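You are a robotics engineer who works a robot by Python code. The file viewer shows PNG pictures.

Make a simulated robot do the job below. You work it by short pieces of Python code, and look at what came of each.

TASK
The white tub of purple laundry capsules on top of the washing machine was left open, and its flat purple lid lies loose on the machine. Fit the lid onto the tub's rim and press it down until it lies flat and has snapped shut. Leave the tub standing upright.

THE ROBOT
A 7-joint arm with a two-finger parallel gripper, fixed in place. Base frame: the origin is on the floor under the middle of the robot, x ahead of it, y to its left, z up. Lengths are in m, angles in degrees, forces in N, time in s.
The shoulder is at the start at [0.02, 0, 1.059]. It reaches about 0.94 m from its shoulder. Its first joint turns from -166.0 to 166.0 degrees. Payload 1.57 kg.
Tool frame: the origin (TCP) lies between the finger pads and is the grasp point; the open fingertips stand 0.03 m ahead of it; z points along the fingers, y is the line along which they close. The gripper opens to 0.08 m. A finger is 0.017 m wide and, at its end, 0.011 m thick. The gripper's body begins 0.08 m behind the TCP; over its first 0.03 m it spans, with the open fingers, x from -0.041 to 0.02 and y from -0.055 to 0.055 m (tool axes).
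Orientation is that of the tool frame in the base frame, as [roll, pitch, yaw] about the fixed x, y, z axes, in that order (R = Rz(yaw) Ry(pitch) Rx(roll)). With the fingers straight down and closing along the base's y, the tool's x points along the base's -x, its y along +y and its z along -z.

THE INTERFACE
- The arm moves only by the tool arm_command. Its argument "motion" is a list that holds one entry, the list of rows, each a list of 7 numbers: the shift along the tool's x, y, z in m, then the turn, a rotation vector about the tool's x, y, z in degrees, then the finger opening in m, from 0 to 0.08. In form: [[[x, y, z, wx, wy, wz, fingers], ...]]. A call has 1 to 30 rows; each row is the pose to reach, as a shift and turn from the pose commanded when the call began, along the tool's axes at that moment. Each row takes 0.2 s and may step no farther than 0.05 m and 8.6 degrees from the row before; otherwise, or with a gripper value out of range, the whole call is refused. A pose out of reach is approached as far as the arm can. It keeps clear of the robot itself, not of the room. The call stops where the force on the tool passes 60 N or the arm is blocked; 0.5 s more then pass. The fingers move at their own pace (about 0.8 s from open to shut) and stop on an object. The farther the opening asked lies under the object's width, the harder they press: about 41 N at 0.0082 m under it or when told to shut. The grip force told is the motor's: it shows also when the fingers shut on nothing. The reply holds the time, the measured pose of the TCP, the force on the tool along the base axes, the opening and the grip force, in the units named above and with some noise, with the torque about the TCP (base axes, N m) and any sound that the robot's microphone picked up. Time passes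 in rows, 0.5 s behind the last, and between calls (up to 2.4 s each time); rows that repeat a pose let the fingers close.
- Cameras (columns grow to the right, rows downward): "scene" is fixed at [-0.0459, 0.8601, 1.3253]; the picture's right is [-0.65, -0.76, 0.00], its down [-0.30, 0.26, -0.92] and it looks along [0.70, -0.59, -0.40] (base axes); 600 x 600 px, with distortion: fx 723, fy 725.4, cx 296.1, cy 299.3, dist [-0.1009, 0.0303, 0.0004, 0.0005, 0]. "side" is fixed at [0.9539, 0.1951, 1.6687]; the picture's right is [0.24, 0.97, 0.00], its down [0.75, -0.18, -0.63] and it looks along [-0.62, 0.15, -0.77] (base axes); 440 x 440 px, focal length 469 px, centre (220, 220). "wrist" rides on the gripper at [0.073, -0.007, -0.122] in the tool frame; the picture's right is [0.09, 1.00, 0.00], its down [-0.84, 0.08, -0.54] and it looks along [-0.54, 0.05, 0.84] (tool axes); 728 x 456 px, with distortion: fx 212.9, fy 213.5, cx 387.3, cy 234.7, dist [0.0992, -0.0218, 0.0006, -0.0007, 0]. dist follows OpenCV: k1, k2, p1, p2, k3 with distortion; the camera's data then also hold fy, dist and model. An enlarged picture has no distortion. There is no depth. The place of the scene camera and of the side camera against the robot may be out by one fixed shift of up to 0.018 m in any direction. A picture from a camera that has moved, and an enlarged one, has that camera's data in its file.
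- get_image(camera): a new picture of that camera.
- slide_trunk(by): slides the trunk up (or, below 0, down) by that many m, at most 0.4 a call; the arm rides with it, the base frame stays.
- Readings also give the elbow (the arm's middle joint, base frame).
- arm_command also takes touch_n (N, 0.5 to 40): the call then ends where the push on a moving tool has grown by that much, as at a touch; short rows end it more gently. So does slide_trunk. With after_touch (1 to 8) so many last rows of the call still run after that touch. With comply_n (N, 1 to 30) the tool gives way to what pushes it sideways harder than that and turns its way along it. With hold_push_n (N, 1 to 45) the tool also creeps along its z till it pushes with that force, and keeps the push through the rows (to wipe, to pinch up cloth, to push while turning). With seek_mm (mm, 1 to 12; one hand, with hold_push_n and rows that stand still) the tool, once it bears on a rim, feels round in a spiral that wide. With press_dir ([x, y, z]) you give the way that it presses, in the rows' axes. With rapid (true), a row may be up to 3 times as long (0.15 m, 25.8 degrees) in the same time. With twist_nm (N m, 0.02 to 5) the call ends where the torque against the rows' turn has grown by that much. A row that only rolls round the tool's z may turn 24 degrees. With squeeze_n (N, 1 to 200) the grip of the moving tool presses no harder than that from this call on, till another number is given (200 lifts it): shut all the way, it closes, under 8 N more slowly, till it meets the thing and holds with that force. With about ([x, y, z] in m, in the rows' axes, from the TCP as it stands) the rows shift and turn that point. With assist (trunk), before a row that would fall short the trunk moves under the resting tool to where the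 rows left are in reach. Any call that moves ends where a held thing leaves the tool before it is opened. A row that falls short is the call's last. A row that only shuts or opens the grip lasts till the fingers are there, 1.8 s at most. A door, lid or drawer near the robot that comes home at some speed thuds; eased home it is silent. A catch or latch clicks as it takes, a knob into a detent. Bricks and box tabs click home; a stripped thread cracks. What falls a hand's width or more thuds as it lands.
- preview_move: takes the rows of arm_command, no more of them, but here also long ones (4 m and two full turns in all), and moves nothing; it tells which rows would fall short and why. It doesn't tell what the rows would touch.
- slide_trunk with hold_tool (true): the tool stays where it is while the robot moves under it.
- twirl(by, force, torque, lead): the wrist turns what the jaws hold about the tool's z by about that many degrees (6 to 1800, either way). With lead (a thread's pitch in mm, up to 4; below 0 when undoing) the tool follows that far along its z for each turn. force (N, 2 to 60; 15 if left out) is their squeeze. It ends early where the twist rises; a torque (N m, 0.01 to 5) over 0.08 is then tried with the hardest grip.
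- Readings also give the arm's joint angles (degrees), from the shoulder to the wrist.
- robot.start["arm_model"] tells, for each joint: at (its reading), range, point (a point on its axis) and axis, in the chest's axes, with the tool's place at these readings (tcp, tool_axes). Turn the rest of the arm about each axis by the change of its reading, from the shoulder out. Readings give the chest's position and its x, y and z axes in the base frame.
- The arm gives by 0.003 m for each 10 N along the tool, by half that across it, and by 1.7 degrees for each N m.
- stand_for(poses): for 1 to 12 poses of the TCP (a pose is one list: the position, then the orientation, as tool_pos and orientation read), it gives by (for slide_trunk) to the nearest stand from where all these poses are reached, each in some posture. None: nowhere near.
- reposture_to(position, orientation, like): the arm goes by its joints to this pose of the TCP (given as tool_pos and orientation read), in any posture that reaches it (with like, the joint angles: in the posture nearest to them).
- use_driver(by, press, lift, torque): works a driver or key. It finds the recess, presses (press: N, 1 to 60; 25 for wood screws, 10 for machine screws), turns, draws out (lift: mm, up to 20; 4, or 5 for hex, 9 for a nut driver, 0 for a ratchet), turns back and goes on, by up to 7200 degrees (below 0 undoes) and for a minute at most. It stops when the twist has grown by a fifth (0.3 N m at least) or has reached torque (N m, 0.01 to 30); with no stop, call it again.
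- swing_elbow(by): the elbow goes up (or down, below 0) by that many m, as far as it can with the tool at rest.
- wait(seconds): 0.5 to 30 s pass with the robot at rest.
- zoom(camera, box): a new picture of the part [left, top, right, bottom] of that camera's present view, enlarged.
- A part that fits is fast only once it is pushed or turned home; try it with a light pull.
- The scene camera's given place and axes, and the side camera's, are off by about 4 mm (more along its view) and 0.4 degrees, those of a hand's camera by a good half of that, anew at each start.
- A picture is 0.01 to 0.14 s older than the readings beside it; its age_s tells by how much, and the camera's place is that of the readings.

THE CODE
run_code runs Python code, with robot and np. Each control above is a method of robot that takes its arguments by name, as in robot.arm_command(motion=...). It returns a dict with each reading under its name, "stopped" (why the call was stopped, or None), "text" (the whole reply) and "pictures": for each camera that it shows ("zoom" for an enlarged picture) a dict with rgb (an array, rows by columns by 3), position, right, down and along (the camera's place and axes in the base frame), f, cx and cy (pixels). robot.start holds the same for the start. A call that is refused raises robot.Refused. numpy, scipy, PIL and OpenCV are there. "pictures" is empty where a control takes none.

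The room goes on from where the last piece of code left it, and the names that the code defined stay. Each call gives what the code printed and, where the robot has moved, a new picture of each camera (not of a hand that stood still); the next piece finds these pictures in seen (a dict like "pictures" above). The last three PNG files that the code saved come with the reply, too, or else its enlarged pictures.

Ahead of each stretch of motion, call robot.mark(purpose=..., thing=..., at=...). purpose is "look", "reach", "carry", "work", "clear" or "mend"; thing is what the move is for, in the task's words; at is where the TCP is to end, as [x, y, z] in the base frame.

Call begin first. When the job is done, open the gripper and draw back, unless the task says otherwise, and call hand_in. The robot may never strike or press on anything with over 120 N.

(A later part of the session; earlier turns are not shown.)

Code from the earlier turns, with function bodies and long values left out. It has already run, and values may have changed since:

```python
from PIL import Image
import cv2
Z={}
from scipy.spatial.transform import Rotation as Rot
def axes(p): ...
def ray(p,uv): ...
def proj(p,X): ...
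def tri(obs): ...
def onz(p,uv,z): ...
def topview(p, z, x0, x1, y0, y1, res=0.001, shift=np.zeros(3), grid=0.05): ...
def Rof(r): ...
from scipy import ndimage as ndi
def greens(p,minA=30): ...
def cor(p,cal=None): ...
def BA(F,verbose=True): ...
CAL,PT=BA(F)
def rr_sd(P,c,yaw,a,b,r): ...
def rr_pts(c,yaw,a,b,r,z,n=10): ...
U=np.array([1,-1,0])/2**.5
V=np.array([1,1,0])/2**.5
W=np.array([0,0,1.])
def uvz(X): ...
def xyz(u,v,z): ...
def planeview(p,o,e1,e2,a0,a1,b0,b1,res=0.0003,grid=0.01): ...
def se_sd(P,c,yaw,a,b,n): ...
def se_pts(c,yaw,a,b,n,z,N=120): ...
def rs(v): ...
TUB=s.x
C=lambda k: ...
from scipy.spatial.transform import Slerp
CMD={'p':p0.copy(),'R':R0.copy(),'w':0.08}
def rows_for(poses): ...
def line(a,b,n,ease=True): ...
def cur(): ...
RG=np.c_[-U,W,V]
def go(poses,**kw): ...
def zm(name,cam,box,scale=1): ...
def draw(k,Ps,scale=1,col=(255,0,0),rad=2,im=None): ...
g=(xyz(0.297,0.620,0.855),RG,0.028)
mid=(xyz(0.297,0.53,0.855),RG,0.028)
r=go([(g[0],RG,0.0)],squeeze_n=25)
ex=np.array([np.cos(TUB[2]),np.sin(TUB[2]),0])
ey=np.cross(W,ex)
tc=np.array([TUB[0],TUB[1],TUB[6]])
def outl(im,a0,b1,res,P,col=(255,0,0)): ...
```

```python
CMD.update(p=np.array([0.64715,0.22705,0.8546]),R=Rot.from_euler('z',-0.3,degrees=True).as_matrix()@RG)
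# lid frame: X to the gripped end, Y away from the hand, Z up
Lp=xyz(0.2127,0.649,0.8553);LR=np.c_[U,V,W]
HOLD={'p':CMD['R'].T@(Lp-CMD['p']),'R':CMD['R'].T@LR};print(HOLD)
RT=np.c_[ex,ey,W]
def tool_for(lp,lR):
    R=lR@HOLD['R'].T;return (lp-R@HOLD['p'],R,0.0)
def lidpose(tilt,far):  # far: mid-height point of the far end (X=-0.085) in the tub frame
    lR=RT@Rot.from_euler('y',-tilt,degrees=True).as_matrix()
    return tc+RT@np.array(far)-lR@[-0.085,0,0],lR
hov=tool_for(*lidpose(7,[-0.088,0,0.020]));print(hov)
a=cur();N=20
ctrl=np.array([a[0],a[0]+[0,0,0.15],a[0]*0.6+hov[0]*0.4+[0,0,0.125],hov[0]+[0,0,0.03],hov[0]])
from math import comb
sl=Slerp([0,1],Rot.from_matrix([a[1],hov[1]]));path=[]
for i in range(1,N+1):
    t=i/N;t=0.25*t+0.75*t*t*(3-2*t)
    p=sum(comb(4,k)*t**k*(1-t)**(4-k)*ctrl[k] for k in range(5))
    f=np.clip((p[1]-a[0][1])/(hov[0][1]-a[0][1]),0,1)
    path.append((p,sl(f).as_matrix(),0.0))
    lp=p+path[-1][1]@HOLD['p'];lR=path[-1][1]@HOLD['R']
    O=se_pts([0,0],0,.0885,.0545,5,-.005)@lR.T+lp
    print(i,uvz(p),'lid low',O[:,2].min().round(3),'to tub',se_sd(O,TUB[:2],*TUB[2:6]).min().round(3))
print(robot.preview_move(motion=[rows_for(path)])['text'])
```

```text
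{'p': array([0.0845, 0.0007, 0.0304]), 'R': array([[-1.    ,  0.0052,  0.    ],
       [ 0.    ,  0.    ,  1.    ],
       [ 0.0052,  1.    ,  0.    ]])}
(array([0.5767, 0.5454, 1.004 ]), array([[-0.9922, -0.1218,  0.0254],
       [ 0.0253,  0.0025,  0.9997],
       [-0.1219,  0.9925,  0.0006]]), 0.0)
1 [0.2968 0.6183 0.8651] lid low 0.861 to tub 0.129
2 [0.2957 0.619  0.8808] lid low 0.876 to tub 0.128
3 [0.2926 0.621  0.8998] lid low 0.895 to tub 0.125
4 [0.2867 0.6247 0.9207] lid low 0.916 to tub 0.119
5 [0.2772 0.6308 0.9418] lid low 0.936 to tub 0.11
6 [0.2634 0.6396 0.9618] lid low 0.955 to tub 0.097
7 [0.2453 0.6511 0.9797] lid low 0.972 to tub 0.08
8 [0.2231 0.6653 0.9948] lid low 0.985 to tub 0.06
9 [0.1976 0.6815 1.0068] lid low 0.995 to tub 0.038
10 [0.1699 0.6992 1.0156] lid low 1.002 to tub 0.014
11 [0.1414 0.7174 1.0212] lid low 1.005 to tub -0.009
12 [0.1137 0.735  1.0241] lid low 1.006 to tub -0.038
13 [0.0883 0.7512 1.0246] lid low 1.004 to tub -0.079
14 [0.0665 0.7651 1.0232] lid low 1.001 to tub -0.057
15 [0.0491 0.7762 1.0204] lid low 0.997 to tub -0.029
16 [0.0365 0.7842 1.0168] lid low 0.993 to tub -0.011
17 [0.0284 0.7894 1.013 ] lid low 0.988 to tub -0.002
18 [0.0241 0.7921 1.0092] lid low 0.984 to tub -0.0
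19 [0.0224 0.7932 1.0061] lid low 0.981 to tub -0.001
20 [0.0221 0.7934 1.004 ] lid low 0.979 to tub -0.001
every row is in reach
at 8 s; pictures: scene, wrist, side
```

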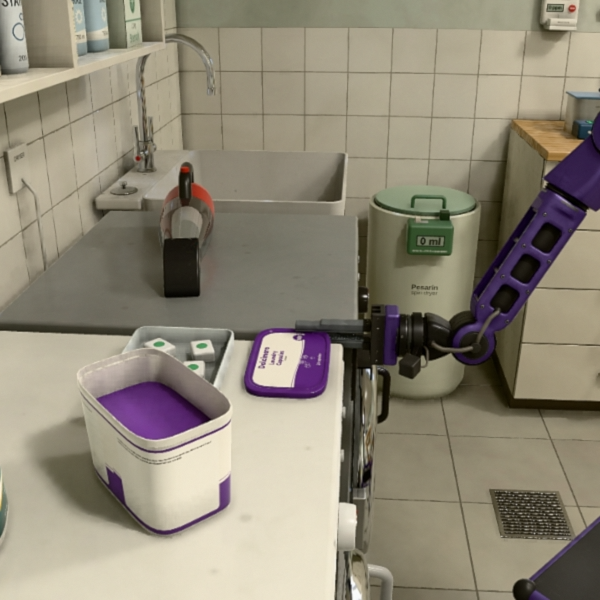

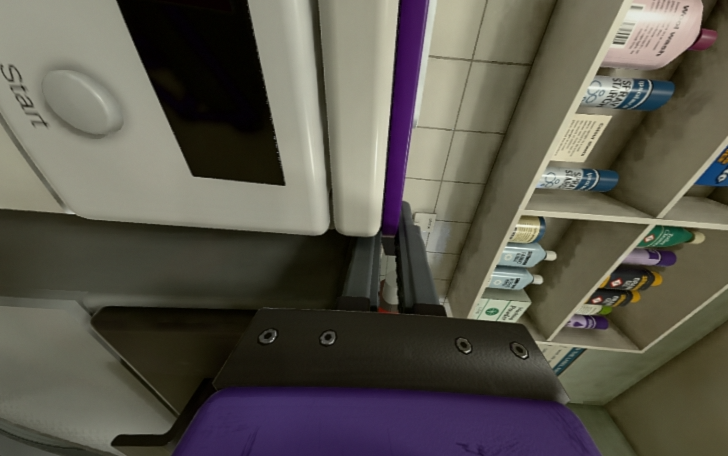

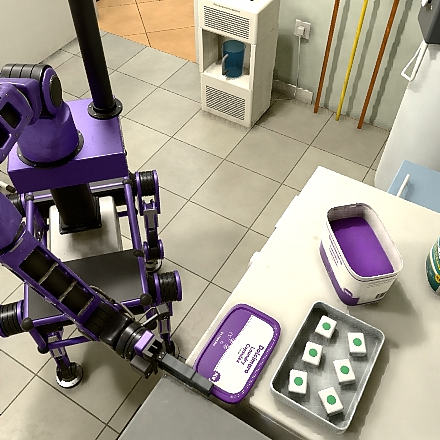

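```python
robot.mark(purpose='carry',thing='purple lid',at=[float(x) for x in hov[0]])
r=go(path[:6])
zm('sd_c','side',[170,260,330,420],2);zm('sc_c','scene',[200,200,380,380])
def lid_now():
    return CMD['p']+CMD['R']@HOLD['p'],CMD['R']@HOLD['R']
lp,lR=lid_now();O=se_pts([0,0],0,.0885,.0545,5,-.005,60)@lR.T+lp
Image.fromarray(np.hstack([draw('sd_c',O,2),draw('sc_c',O,880/600)])).save('c.png')
```

```text
time: 9.2
tool_pos: [0.6399, 0.2671, 0.9629]
orientation: [90.0, 0.7, 140.2]
force: [-0.2, 0.3, -0.5]
moment: [-0.03, 0.0, -0.01]
width: 0.009
grasp_force: 27.7
joint angles: [16.0, 57.3, 35.1, 103.9, 128.6, 53.1, -91.9]
elbow: [0.3321, -0.0685, 1.2278]
joints allow a turn about the tool's z of: [350.0, -130.0]
trunk travel left (down, up): [-0.074, 0.041]
chest position: [0.0, -0.0011, 1.0577]
chest axes: [[1.0, 0.0, -0.0001], [0.0, 1.0, 0.0], [0.0001, 0.0, 1.0]]
err mm [1.3681 1.128  1.1202] rot [-0.1442  0.2849  0.1446]
at 9 s; pictures: scene, wrist, side, sd_c.png, sc_c.png, c.png
```

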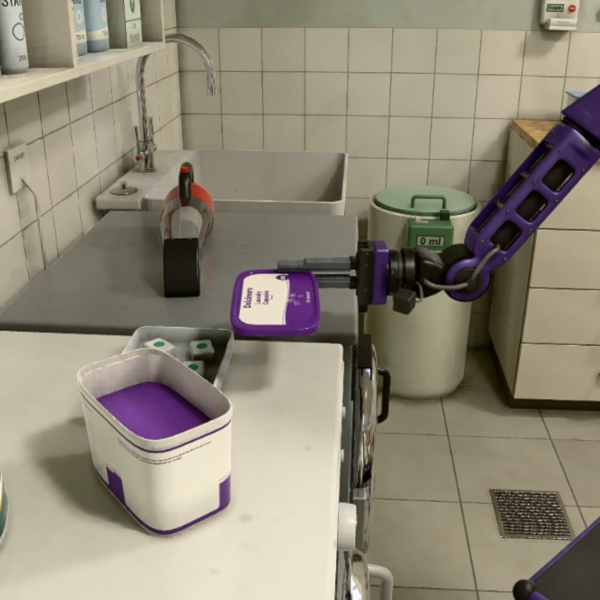

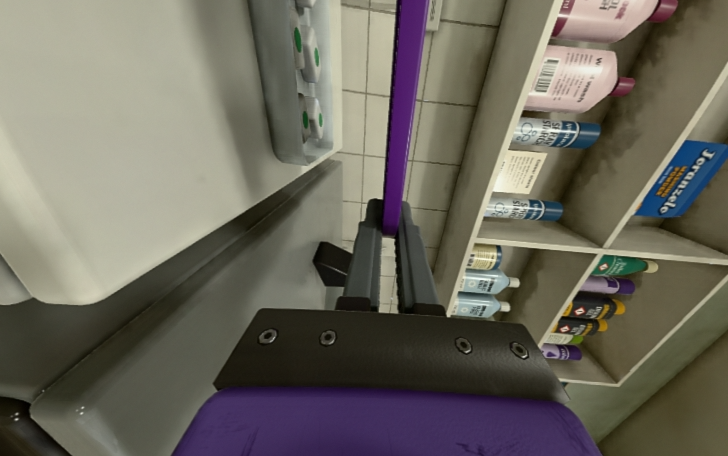

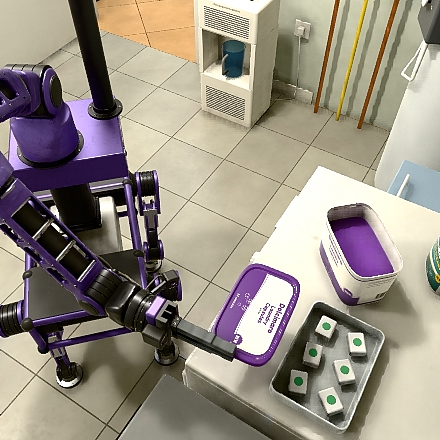

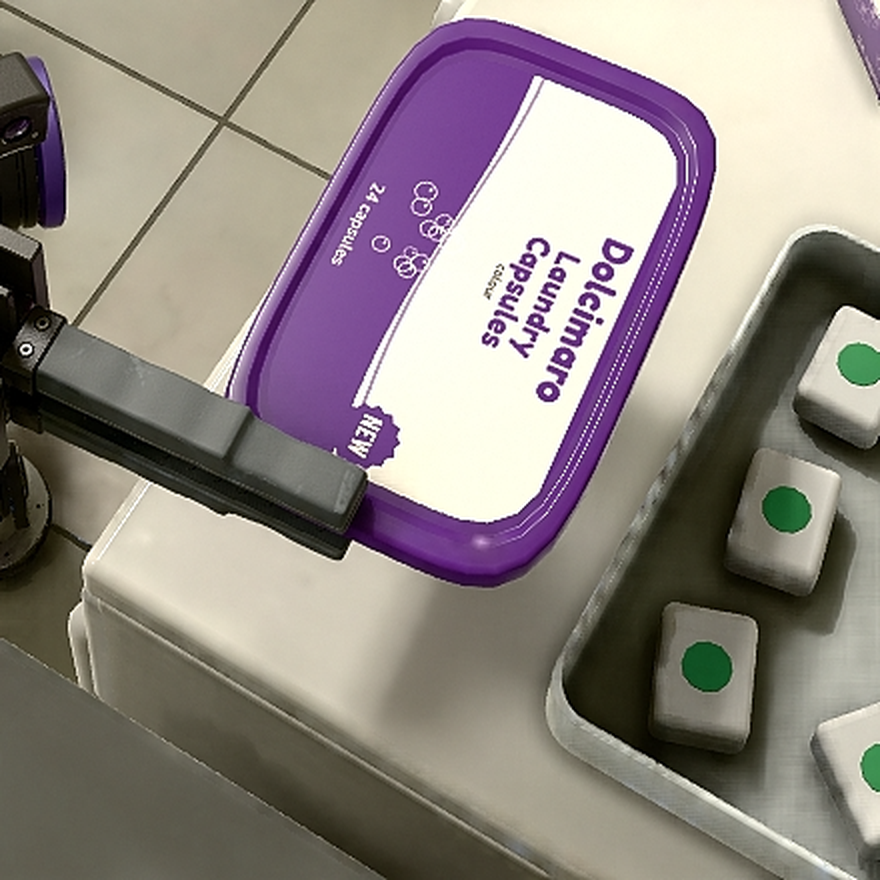

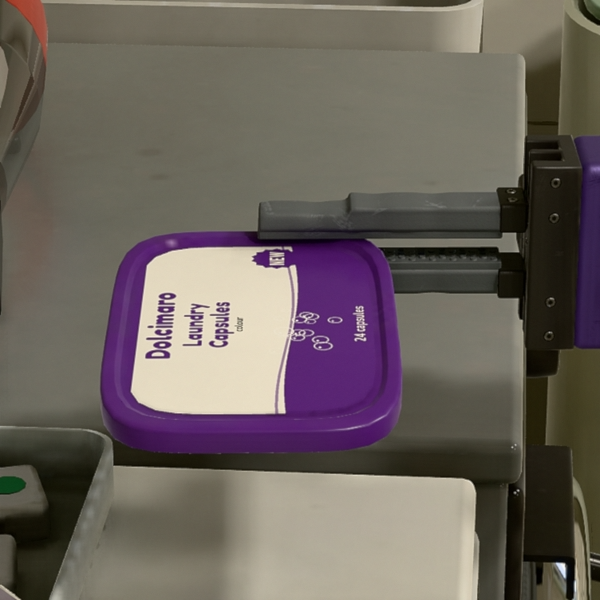

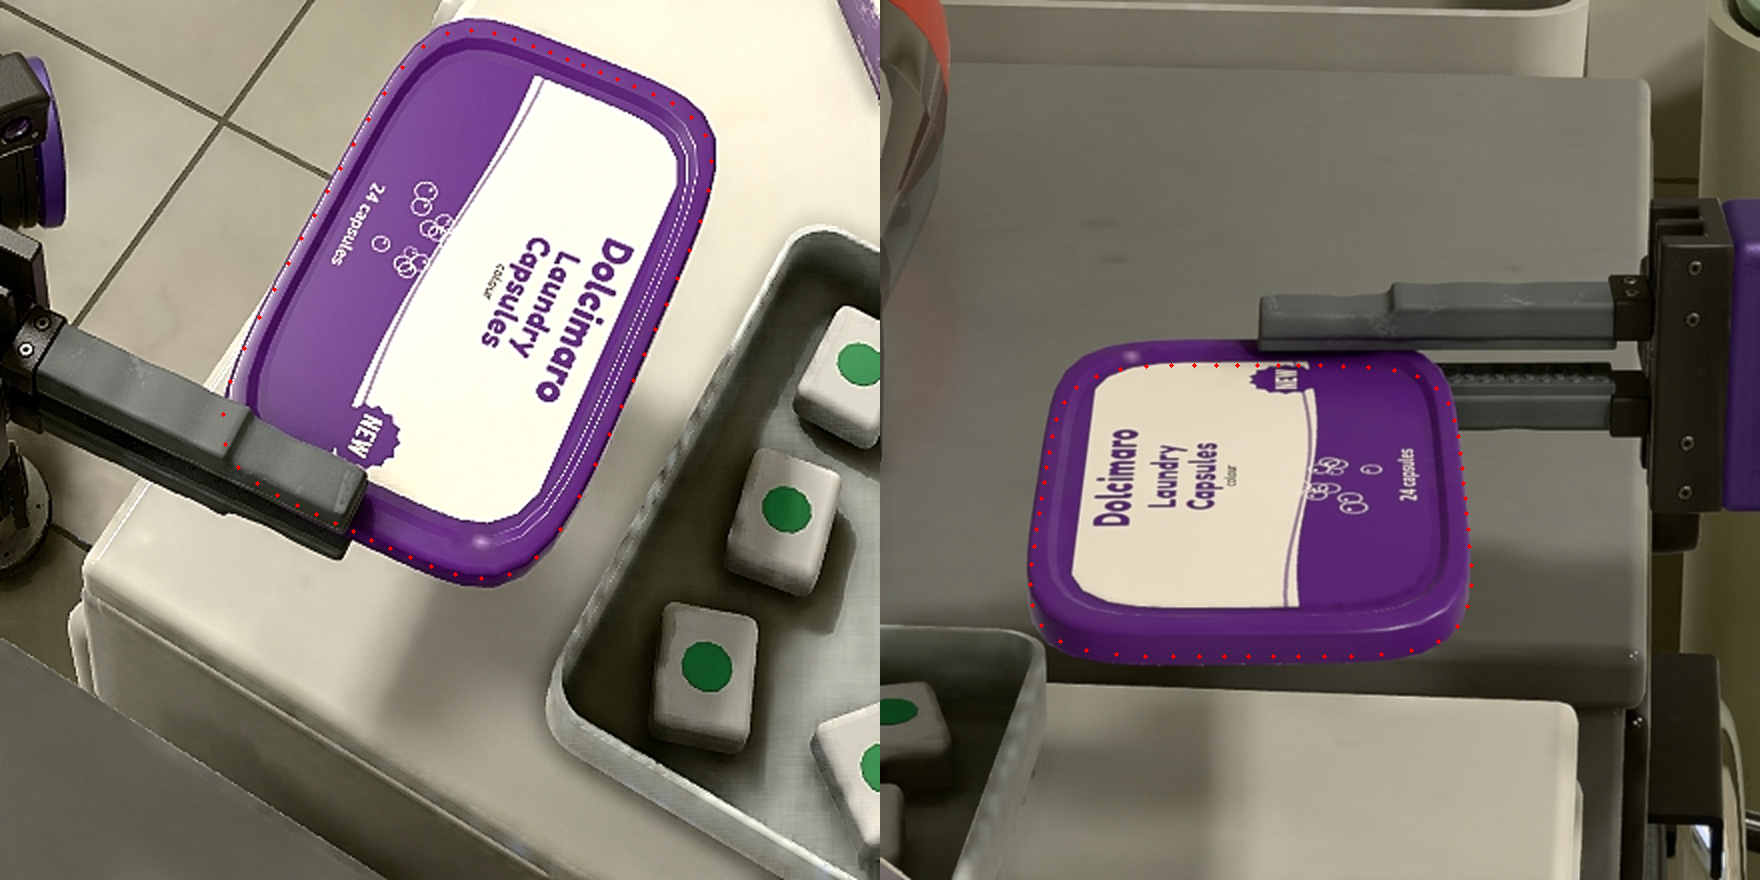

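```python
r=go(path[6:])
zm('sd_h','side',[290,180,430,320],2);zm('sc_h','scene',[50,290,260,500]);zm('wr_h','wrist',[180,0,590,256])
```

```text
time: 12.3
tool_pos: [0.5761, 0.5446, 1.0057]
orientation: [89.9, 6.7, 178.6]
force: [-0.4, -0.9, -0.4]
moment: [0.01, 0.0, -0.01]
width: 0.009
grasp_force: 27.3
joint angles: [-12.5, 68.4, 35.4, 64.2, 84.3, 48.1, -51.5]
elbow: [0.3547, 0.0937, 1.1652]
joints allow a turn about the tool's z of: [220.0, -120.0]
trunk travel left (down, up): [-0.074, 0.041]
chest position: [-0.0007, 0.0006, 1.0582]
chest axes: [[1.0, 0.0, 0.0001], [0.0, 1.0, 0.0], [-0.0001, 0.0, 1.0]]
err mm [-0.5616 -0.7964  1.6551] rot [0.0702 0.2982 0.067 ]
at 12 s; pictures: scene, wrist, side, sd_h.png, sc_h.png, wr_h.png
```

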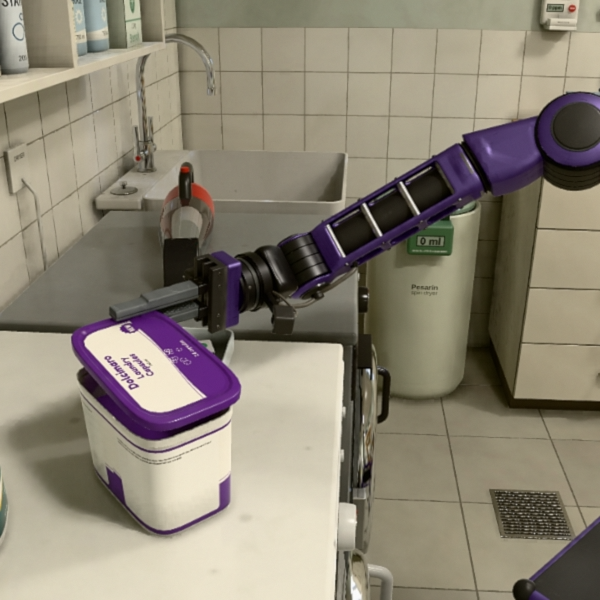

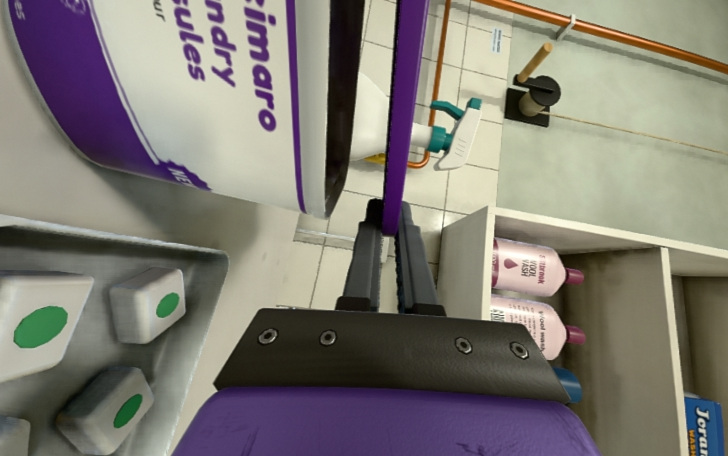

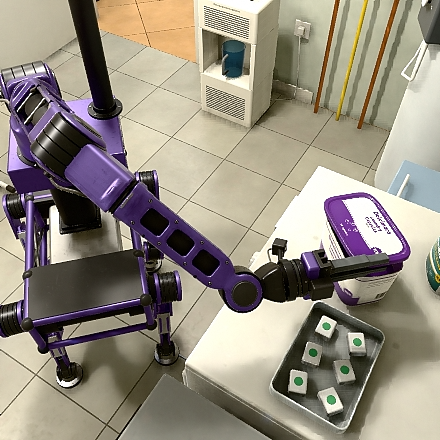

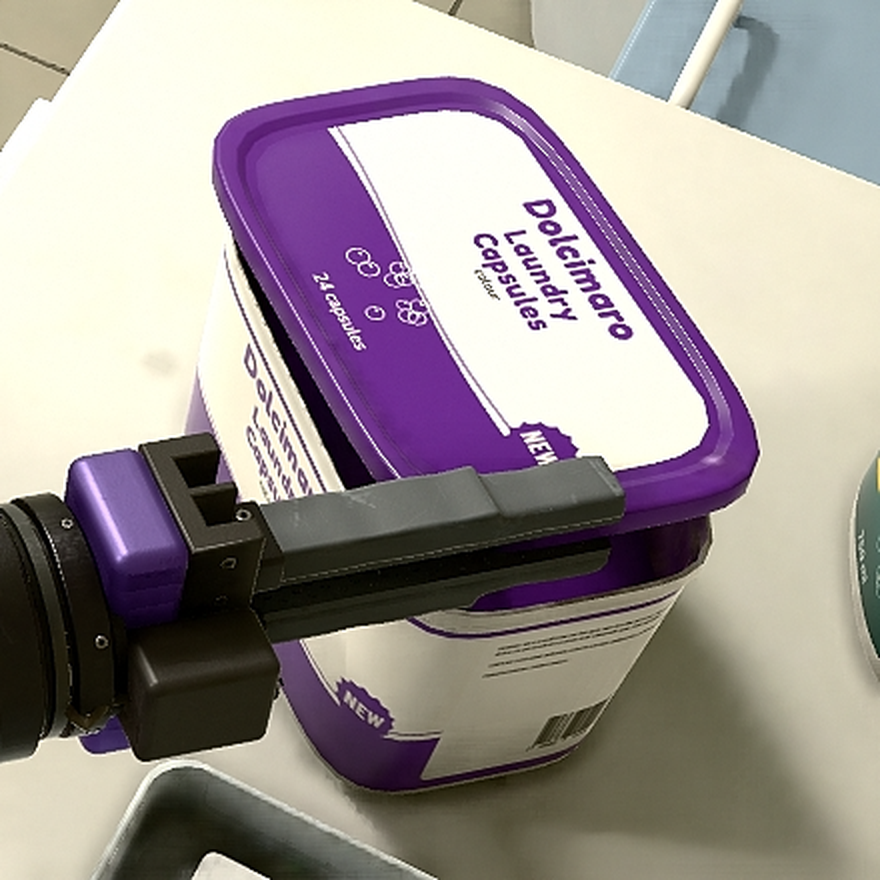

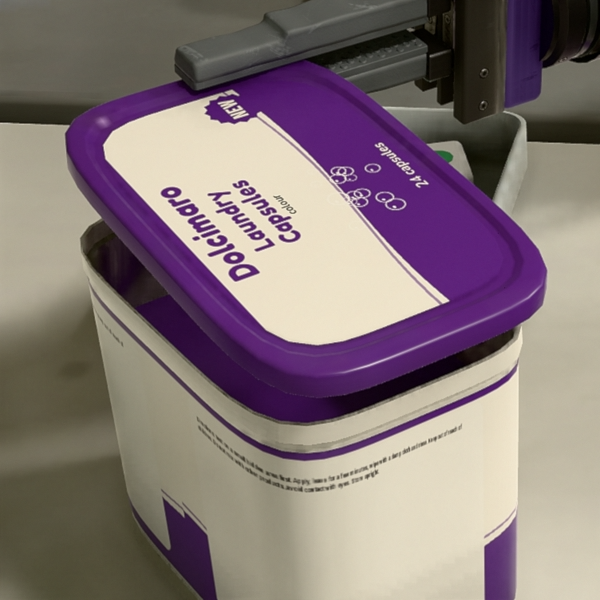

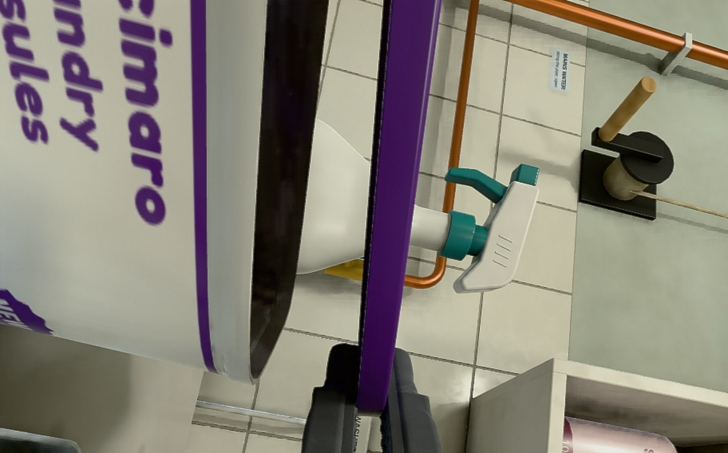

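```python
gx,gy=np.meshgrid(np.arange(-.079,.079,.0004),np.arange(-.047,.047,.0004))
G=np.c_[gx.ravel(),gy.ravel(),np.full(gx.size,0.002)]
def samp(k,lp,lR,sig):
    uv=proj(C(k),G@lR.T+lp);a=ndi.map_coordinates(Z[k]['rgb'][...,1].astype(float),[uv[:,1],uv[:,0]],order=1,mode='nearest')
    return ndi.gaussian_filter(a.reshape(gx.shape),sig)
L0=xyz(0.2127,0.649,0.855)
def fit_lid(keys,lp,lR,xmax=0.055,mask=None):
    m=(gx<xmax)&((np.abs(gx)/.079)**5+(np.abs(gy)/.047)**5<1)
    if mask is not None: m=m&mask
    nz=lambda a:(a[m]-a[m].mean())/a[m].std()
    v=np.zeros(6)
    for sig in (8,3,1.2):
        T={'sc':nz(samp('sc_lid',L0,LR,sig)),'sd':nz(samp('sd_lid',L0,LR,sig)),'wr':nz(samp('sd_lid',L0,LR,sig))}
        def f(v): return np.concatenate([nz(samp(k,lp+v[:3]*.001,Rot.from_rotvec(v[3:]*.01).as_matrix()@lR,sig))-T[k[:2]] for k in keys])
        for it in range(10):
            f0=f(v);J=np.array([(f(v+.05*e)-f0)/.05 for e in np.eye(6)]).T
            d=np.linalg.lstsq(J,-f0,rcond=None)[0];v=v+d
            if np.abs(d).max()<.01:break
    lp=lp+v[:3]*.001;lR=Rot.from_rotvec(v[3:]*.01).as_matrix()@lR
    print('rms',f(v).std().round(3),'lid in tub frame mm',1000*RT.T@(lp-tc),'rpy',Rot.from_matrix(RT.T@lR).as_euler('xyz',degrees=True),'far end',1000*RT.T@(lp+lR@[-.085,0,0]-tc),'near end',1000*RT.T@(lp+lR@[.085,0,0]-tc))
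    return lp,lR
lp,lR=fit_lid(['sc_h','sd_h'],*lid_now())
O=np.vstack([se_pts([0,0],0,.0885,.0545,5,z,60) for z in (-.0045,.0035)])
Rim=se_pts([0,0],0,.0848,.0516,5,0,60)@RT.T+tc
Image.fromarray(np.hstack([draw('sd_h',O@lR.T+lp,2),draw('sc_h',O@lR.T+lp,880/600)])).save('a.png')
Image.fromarray(np.hstack([draw('sd_lid',O@LR.T+L0,2),draw('sc_lid',O@LR.T+L0,880/600)])).save('b.png')
Image.fromarray(draw('wr_h',Rim,2,(0,255,0),im=draw('wr_h',O@lR.T+lp,2))).save('c.png')
```

```text
rms 0.636 lid in tub frame mm [-3.5622 -2.9753 30.348 ] rpy [-0.2685 -7.1918  0.0691] far end [-87.8934  -3.077   19.7067] near end [80.769  -2.8737 40.9892]
at 12 s; pictures: a.png, b.png, c.png
```

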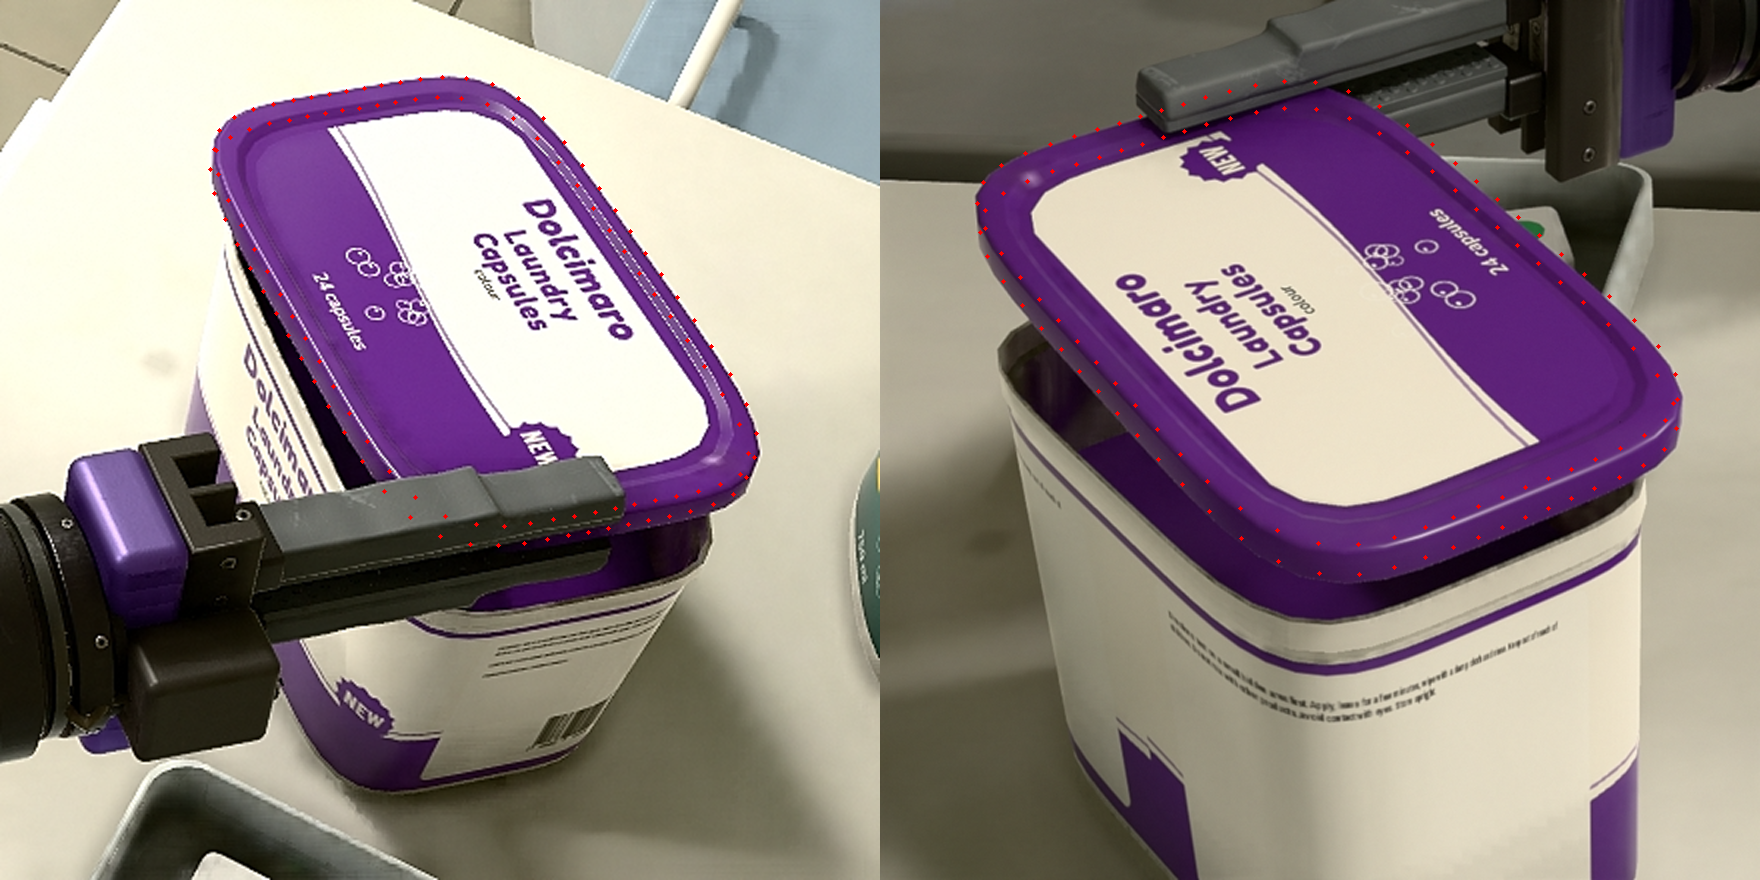

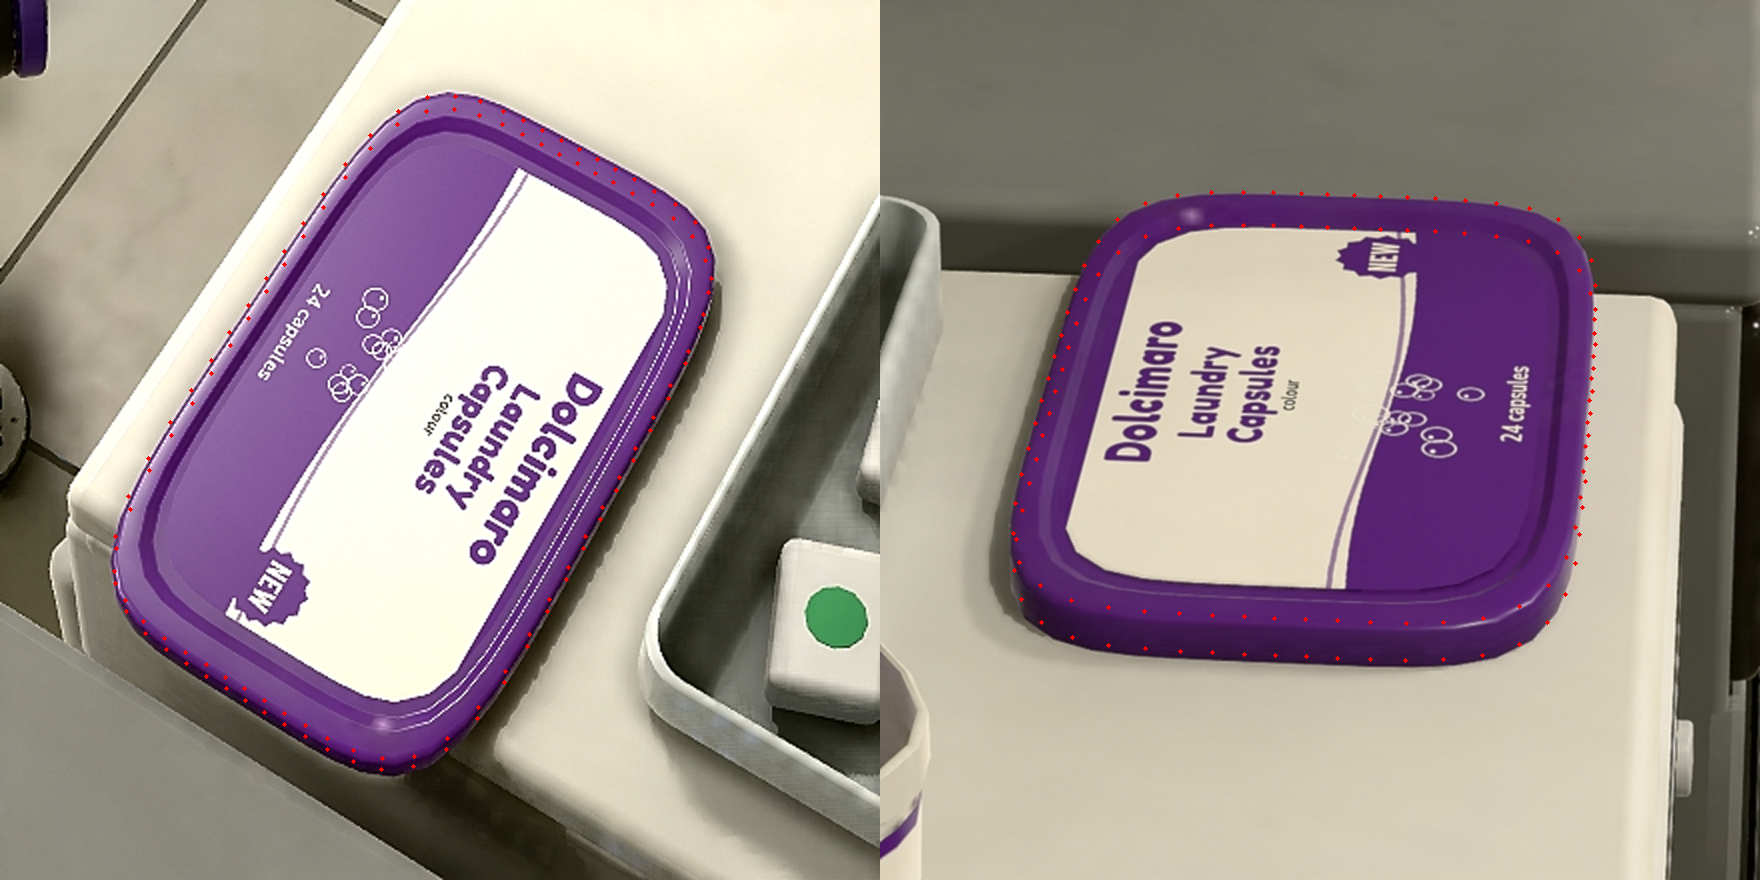

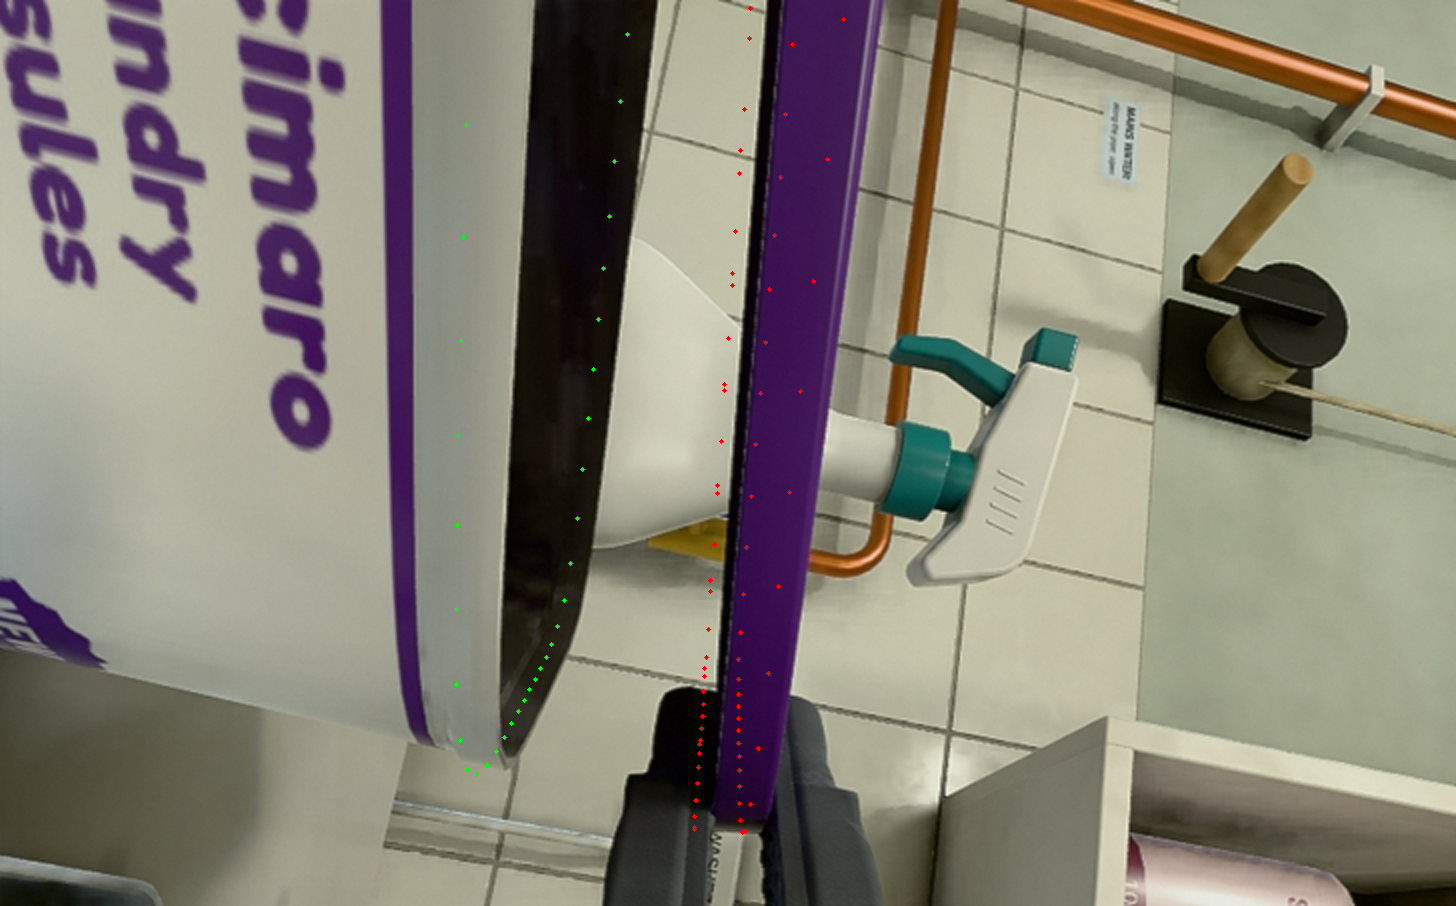

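```python
ims=[]
for k,k0 in [('sc_h','sc_lid'),('sd_h','sd_lid')]:
    a=samp(k,lp,lR,0.5);b=samp(k0,L0,LR,0.5)
    ims.append(np.dstack([a,b,b]).astype(np.uint8)[::-1])
Image.fromarray(cv2.resize(np.vstack(ims),None,fx=2.5,fy=2.5)).save('a.png')
for nm,a,b in [('bub',(373,168),(375/2,313/2)),('lc',(448,302),(329/2,128/2))]:
    X,e=tri([(C('sc_h'),a),(C('sd_h'),b)]);print(nm,e,1000*lR.T@(X-lp),1000*LR.T@(PT[nm]-L0))
```

```text
bub [0.0004 0.0004] [  3.0236 -30.6872   1.7597] [  2.7609 -30.5493   2.1522]
lc [0.0003 0.0003] [-75.1368 -11.275    1.8033] [-74.4747 -11.6142   1.7662]
at 12 s; pictures: a.png
```

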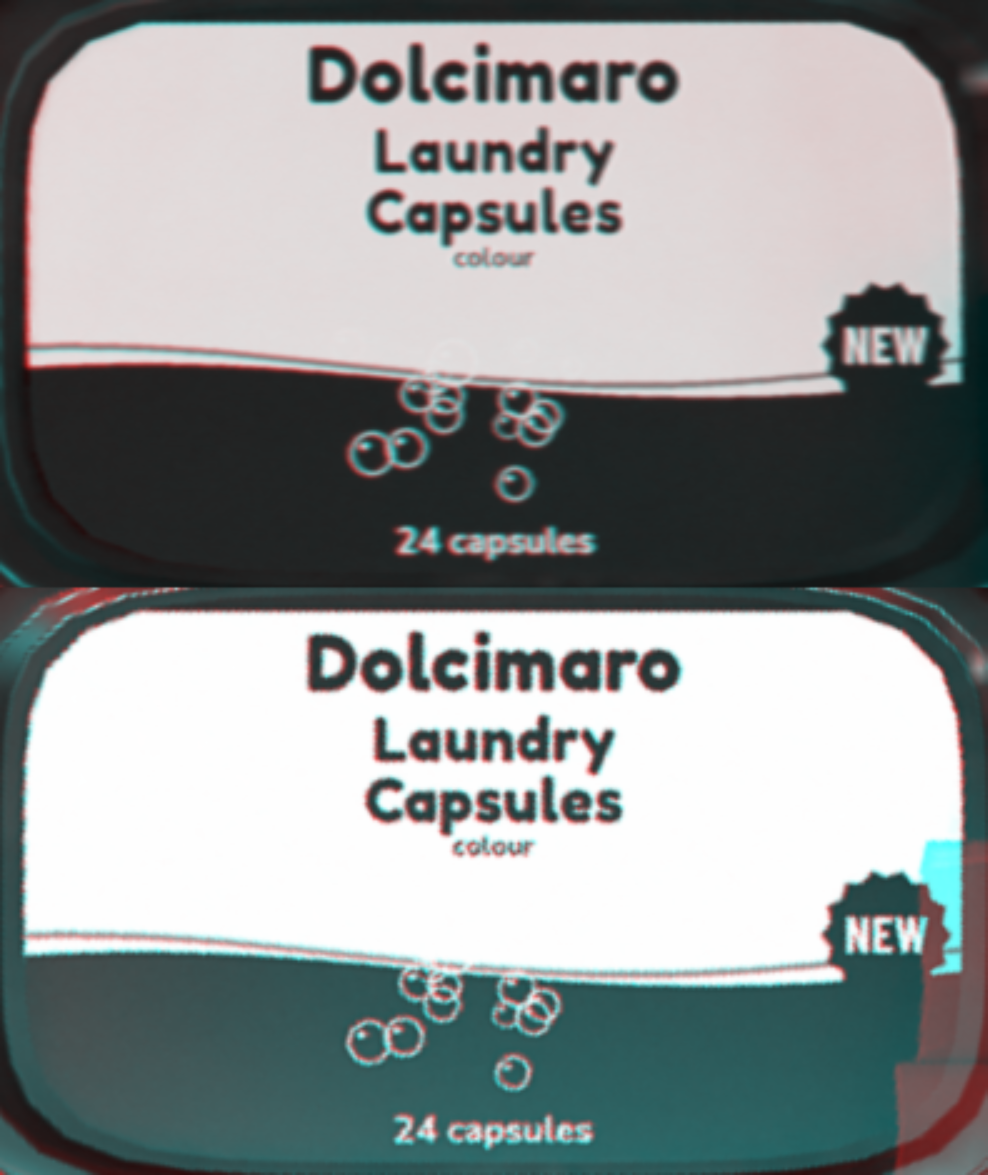

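```python
HOLD={'p':CMD['R'].T@(lp-CMD['p']),'R':CMD['R'].T@lR}
a=cur();b=(a[0]+0.0027*ey-0.008*W,a[1],0.0);c=(a[0]+0.0027*ey-0.0185*W,a[1],0.0)
robot.mark(purpose='carry',thing='purple lid',at=[float(x) for x in c[0]])
r=go(line(a,b,2,False)+line(b,c,5,False),touch_n=2.5)
zm('sd_p','side',[290,180,430,320],2);zm('sc_p','scene',[50,290,260,500]);zm('wr_p','wrist',[180,0,590,256])
lp,lR=fit_lid(['sc_p','sd_p'],*lid_now())
```

```text
time: 14.0
tool_pos: [0.5763, 0.548, 0.9859]
orientation: [89.9, 6.8, 178.6]
force: [-0.7, 0.3, -0.2]
moment: [0.02, -0.02, 0.01]
width: 0.009
grasp_force: 27.2
joint angles: [-13.0, 70.6, 35.3, 63.1, 84.3, 48.3, -52.8]
elbow: [0.356, 0.0998, 1.1525]
joints allow a turn about the tool's z of: [220.0, -120.0]
trunk travel left (down, up): [-0.074, 0.041]
chest position: [-0.0007, 0.0006, 1.0582]
chest axes: [[1.0, 0.0, 0.0], [0.0, 1.0, 0.0], [0.0, 0.0, 1.0]]
err mm [-0.4161 -0.0959  0.3551] rot [0.0677 0.1983 0.0671]
rms 0.206 lid in tub frame mm [-3.4785 -0.0333 12.2076] rpy [-0.2518 -7.2681  0.0387] far end [-87.7955  -0.0903   1.4541] near end [80.8385  0.0237 22.9611]
at 14 s; pictures: scene, wrist, side, sd_p.png, sc_p.png, wr_p.png
```

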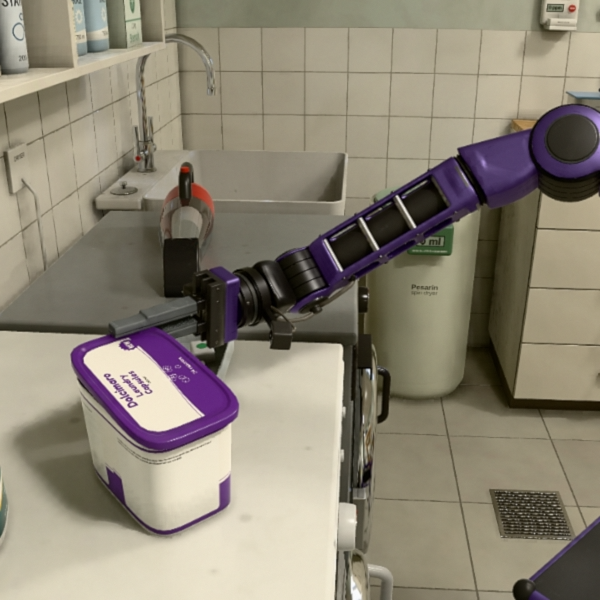

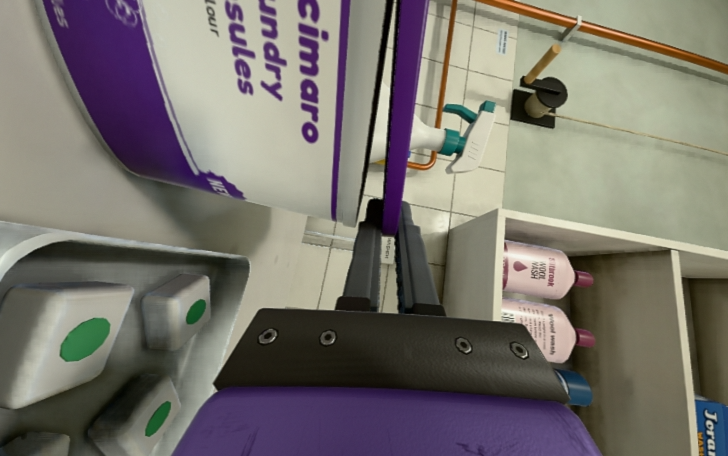

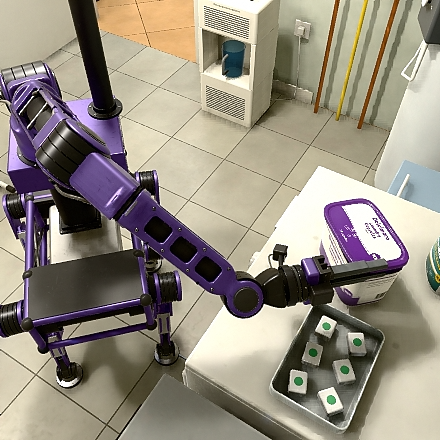

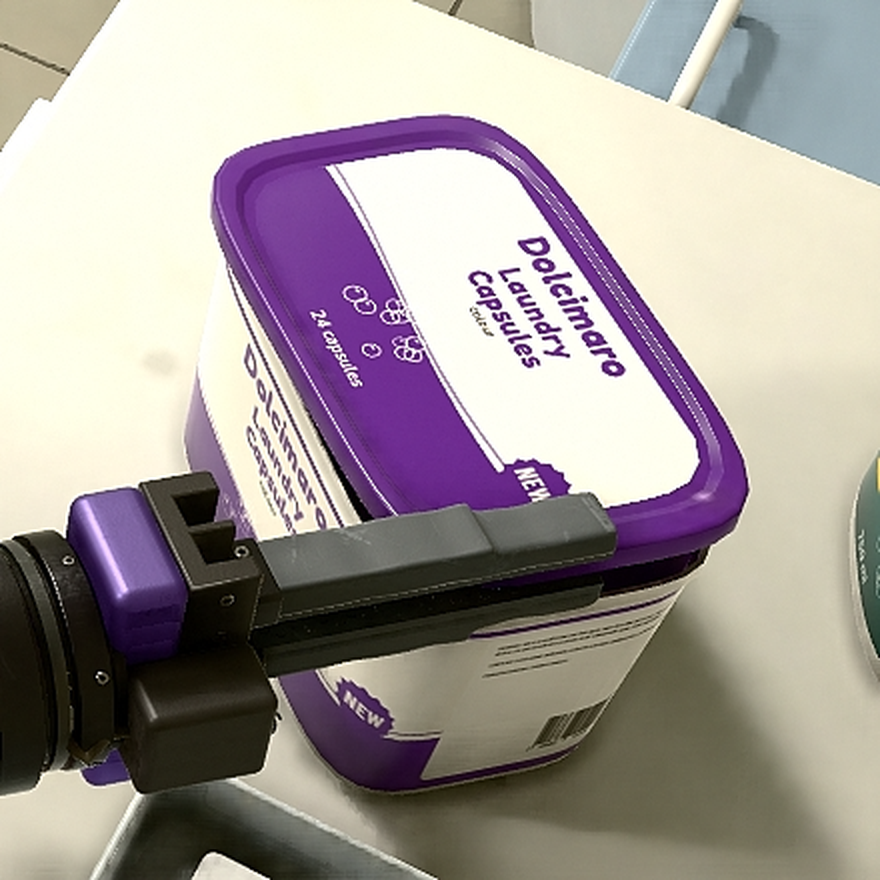

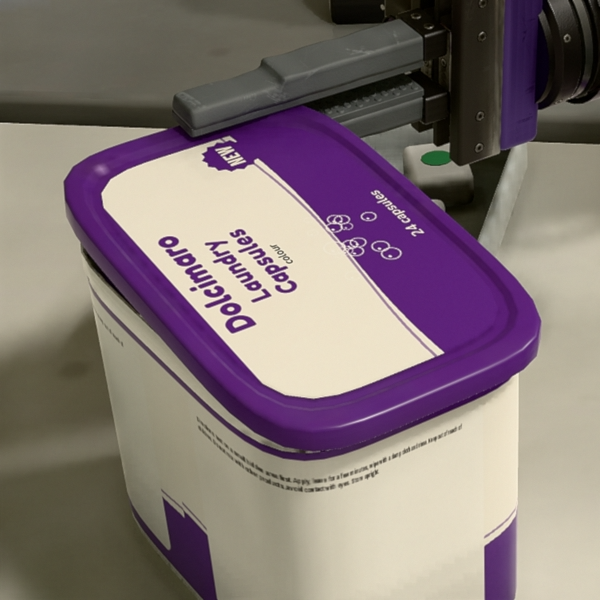

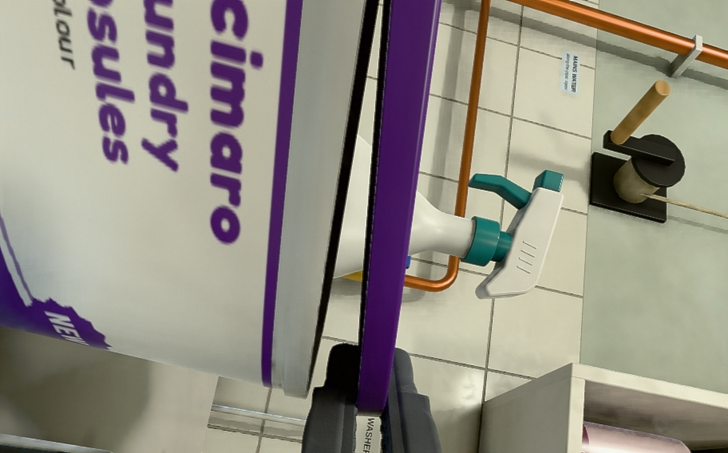

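```python
a=cur();b=(a[0]+0.003*ex,a[1],0.0);c=(b[0],a[1],0.015);d=(a[0]+0.0135*ex,a[1],0.015)
robot.mark(purpose='carry',thing='purple lid',at=[float(x) for x in d[0]])
r=go([b,b,c]+line(c,d,4,False),touch_n=4)
zm('sd_q','side',[290,180,430,320],2);zm('sc_q','scene',[50,290,260,500]);zm('wr_q','wrist',[280,150,460,262])
lp,lR=fit_lid(['sc_q','sd_q'],lp+0.004*ex-0.002*W,lR)
```

```text
time: 16.0
tool_pos: [0.5893, 0.5481, 0.9856]
orientation: [90.0, 6.9, 178.6]
force: [-0.7, -0.1, -0.2]
moment: [0.01, 0.03, -0.03]
width: 0.015
grasp_force: 0.0
joint angles: [-14.0, 72.1, 34.1, 58.7, 82.4, 49.4, -49.3]
elbow: [0.3574, 0.1059, 1.1417]
joints allow a turn about the tool's z of: [220.0, -120.0]
trunk travel left (down, up): [-0.074, 0.041]
chest position: [-0.0007, 0.0006, 1.0582]
chest axes: [[1.0, 0.0, 0.0], [0.0, 1.0, -0.0001], [0.0, 0.0001, 1.0]]
err mm [-0.9134  0.2768  0.0551] rot [-0.0341  0.1008  0.055 ]
rms 0.3 lid in tub frame mm [0.156  0.155  9.3348] rpy [-0.1569 -6.2519  0.0025] far end [-84.3385   0.1513   0.0783] near end [84.6505  0.1587 18.5912]
at 16 s; pictures: scene, wrist, side, sd_q.png, sc_q.png, wr_q.png
```

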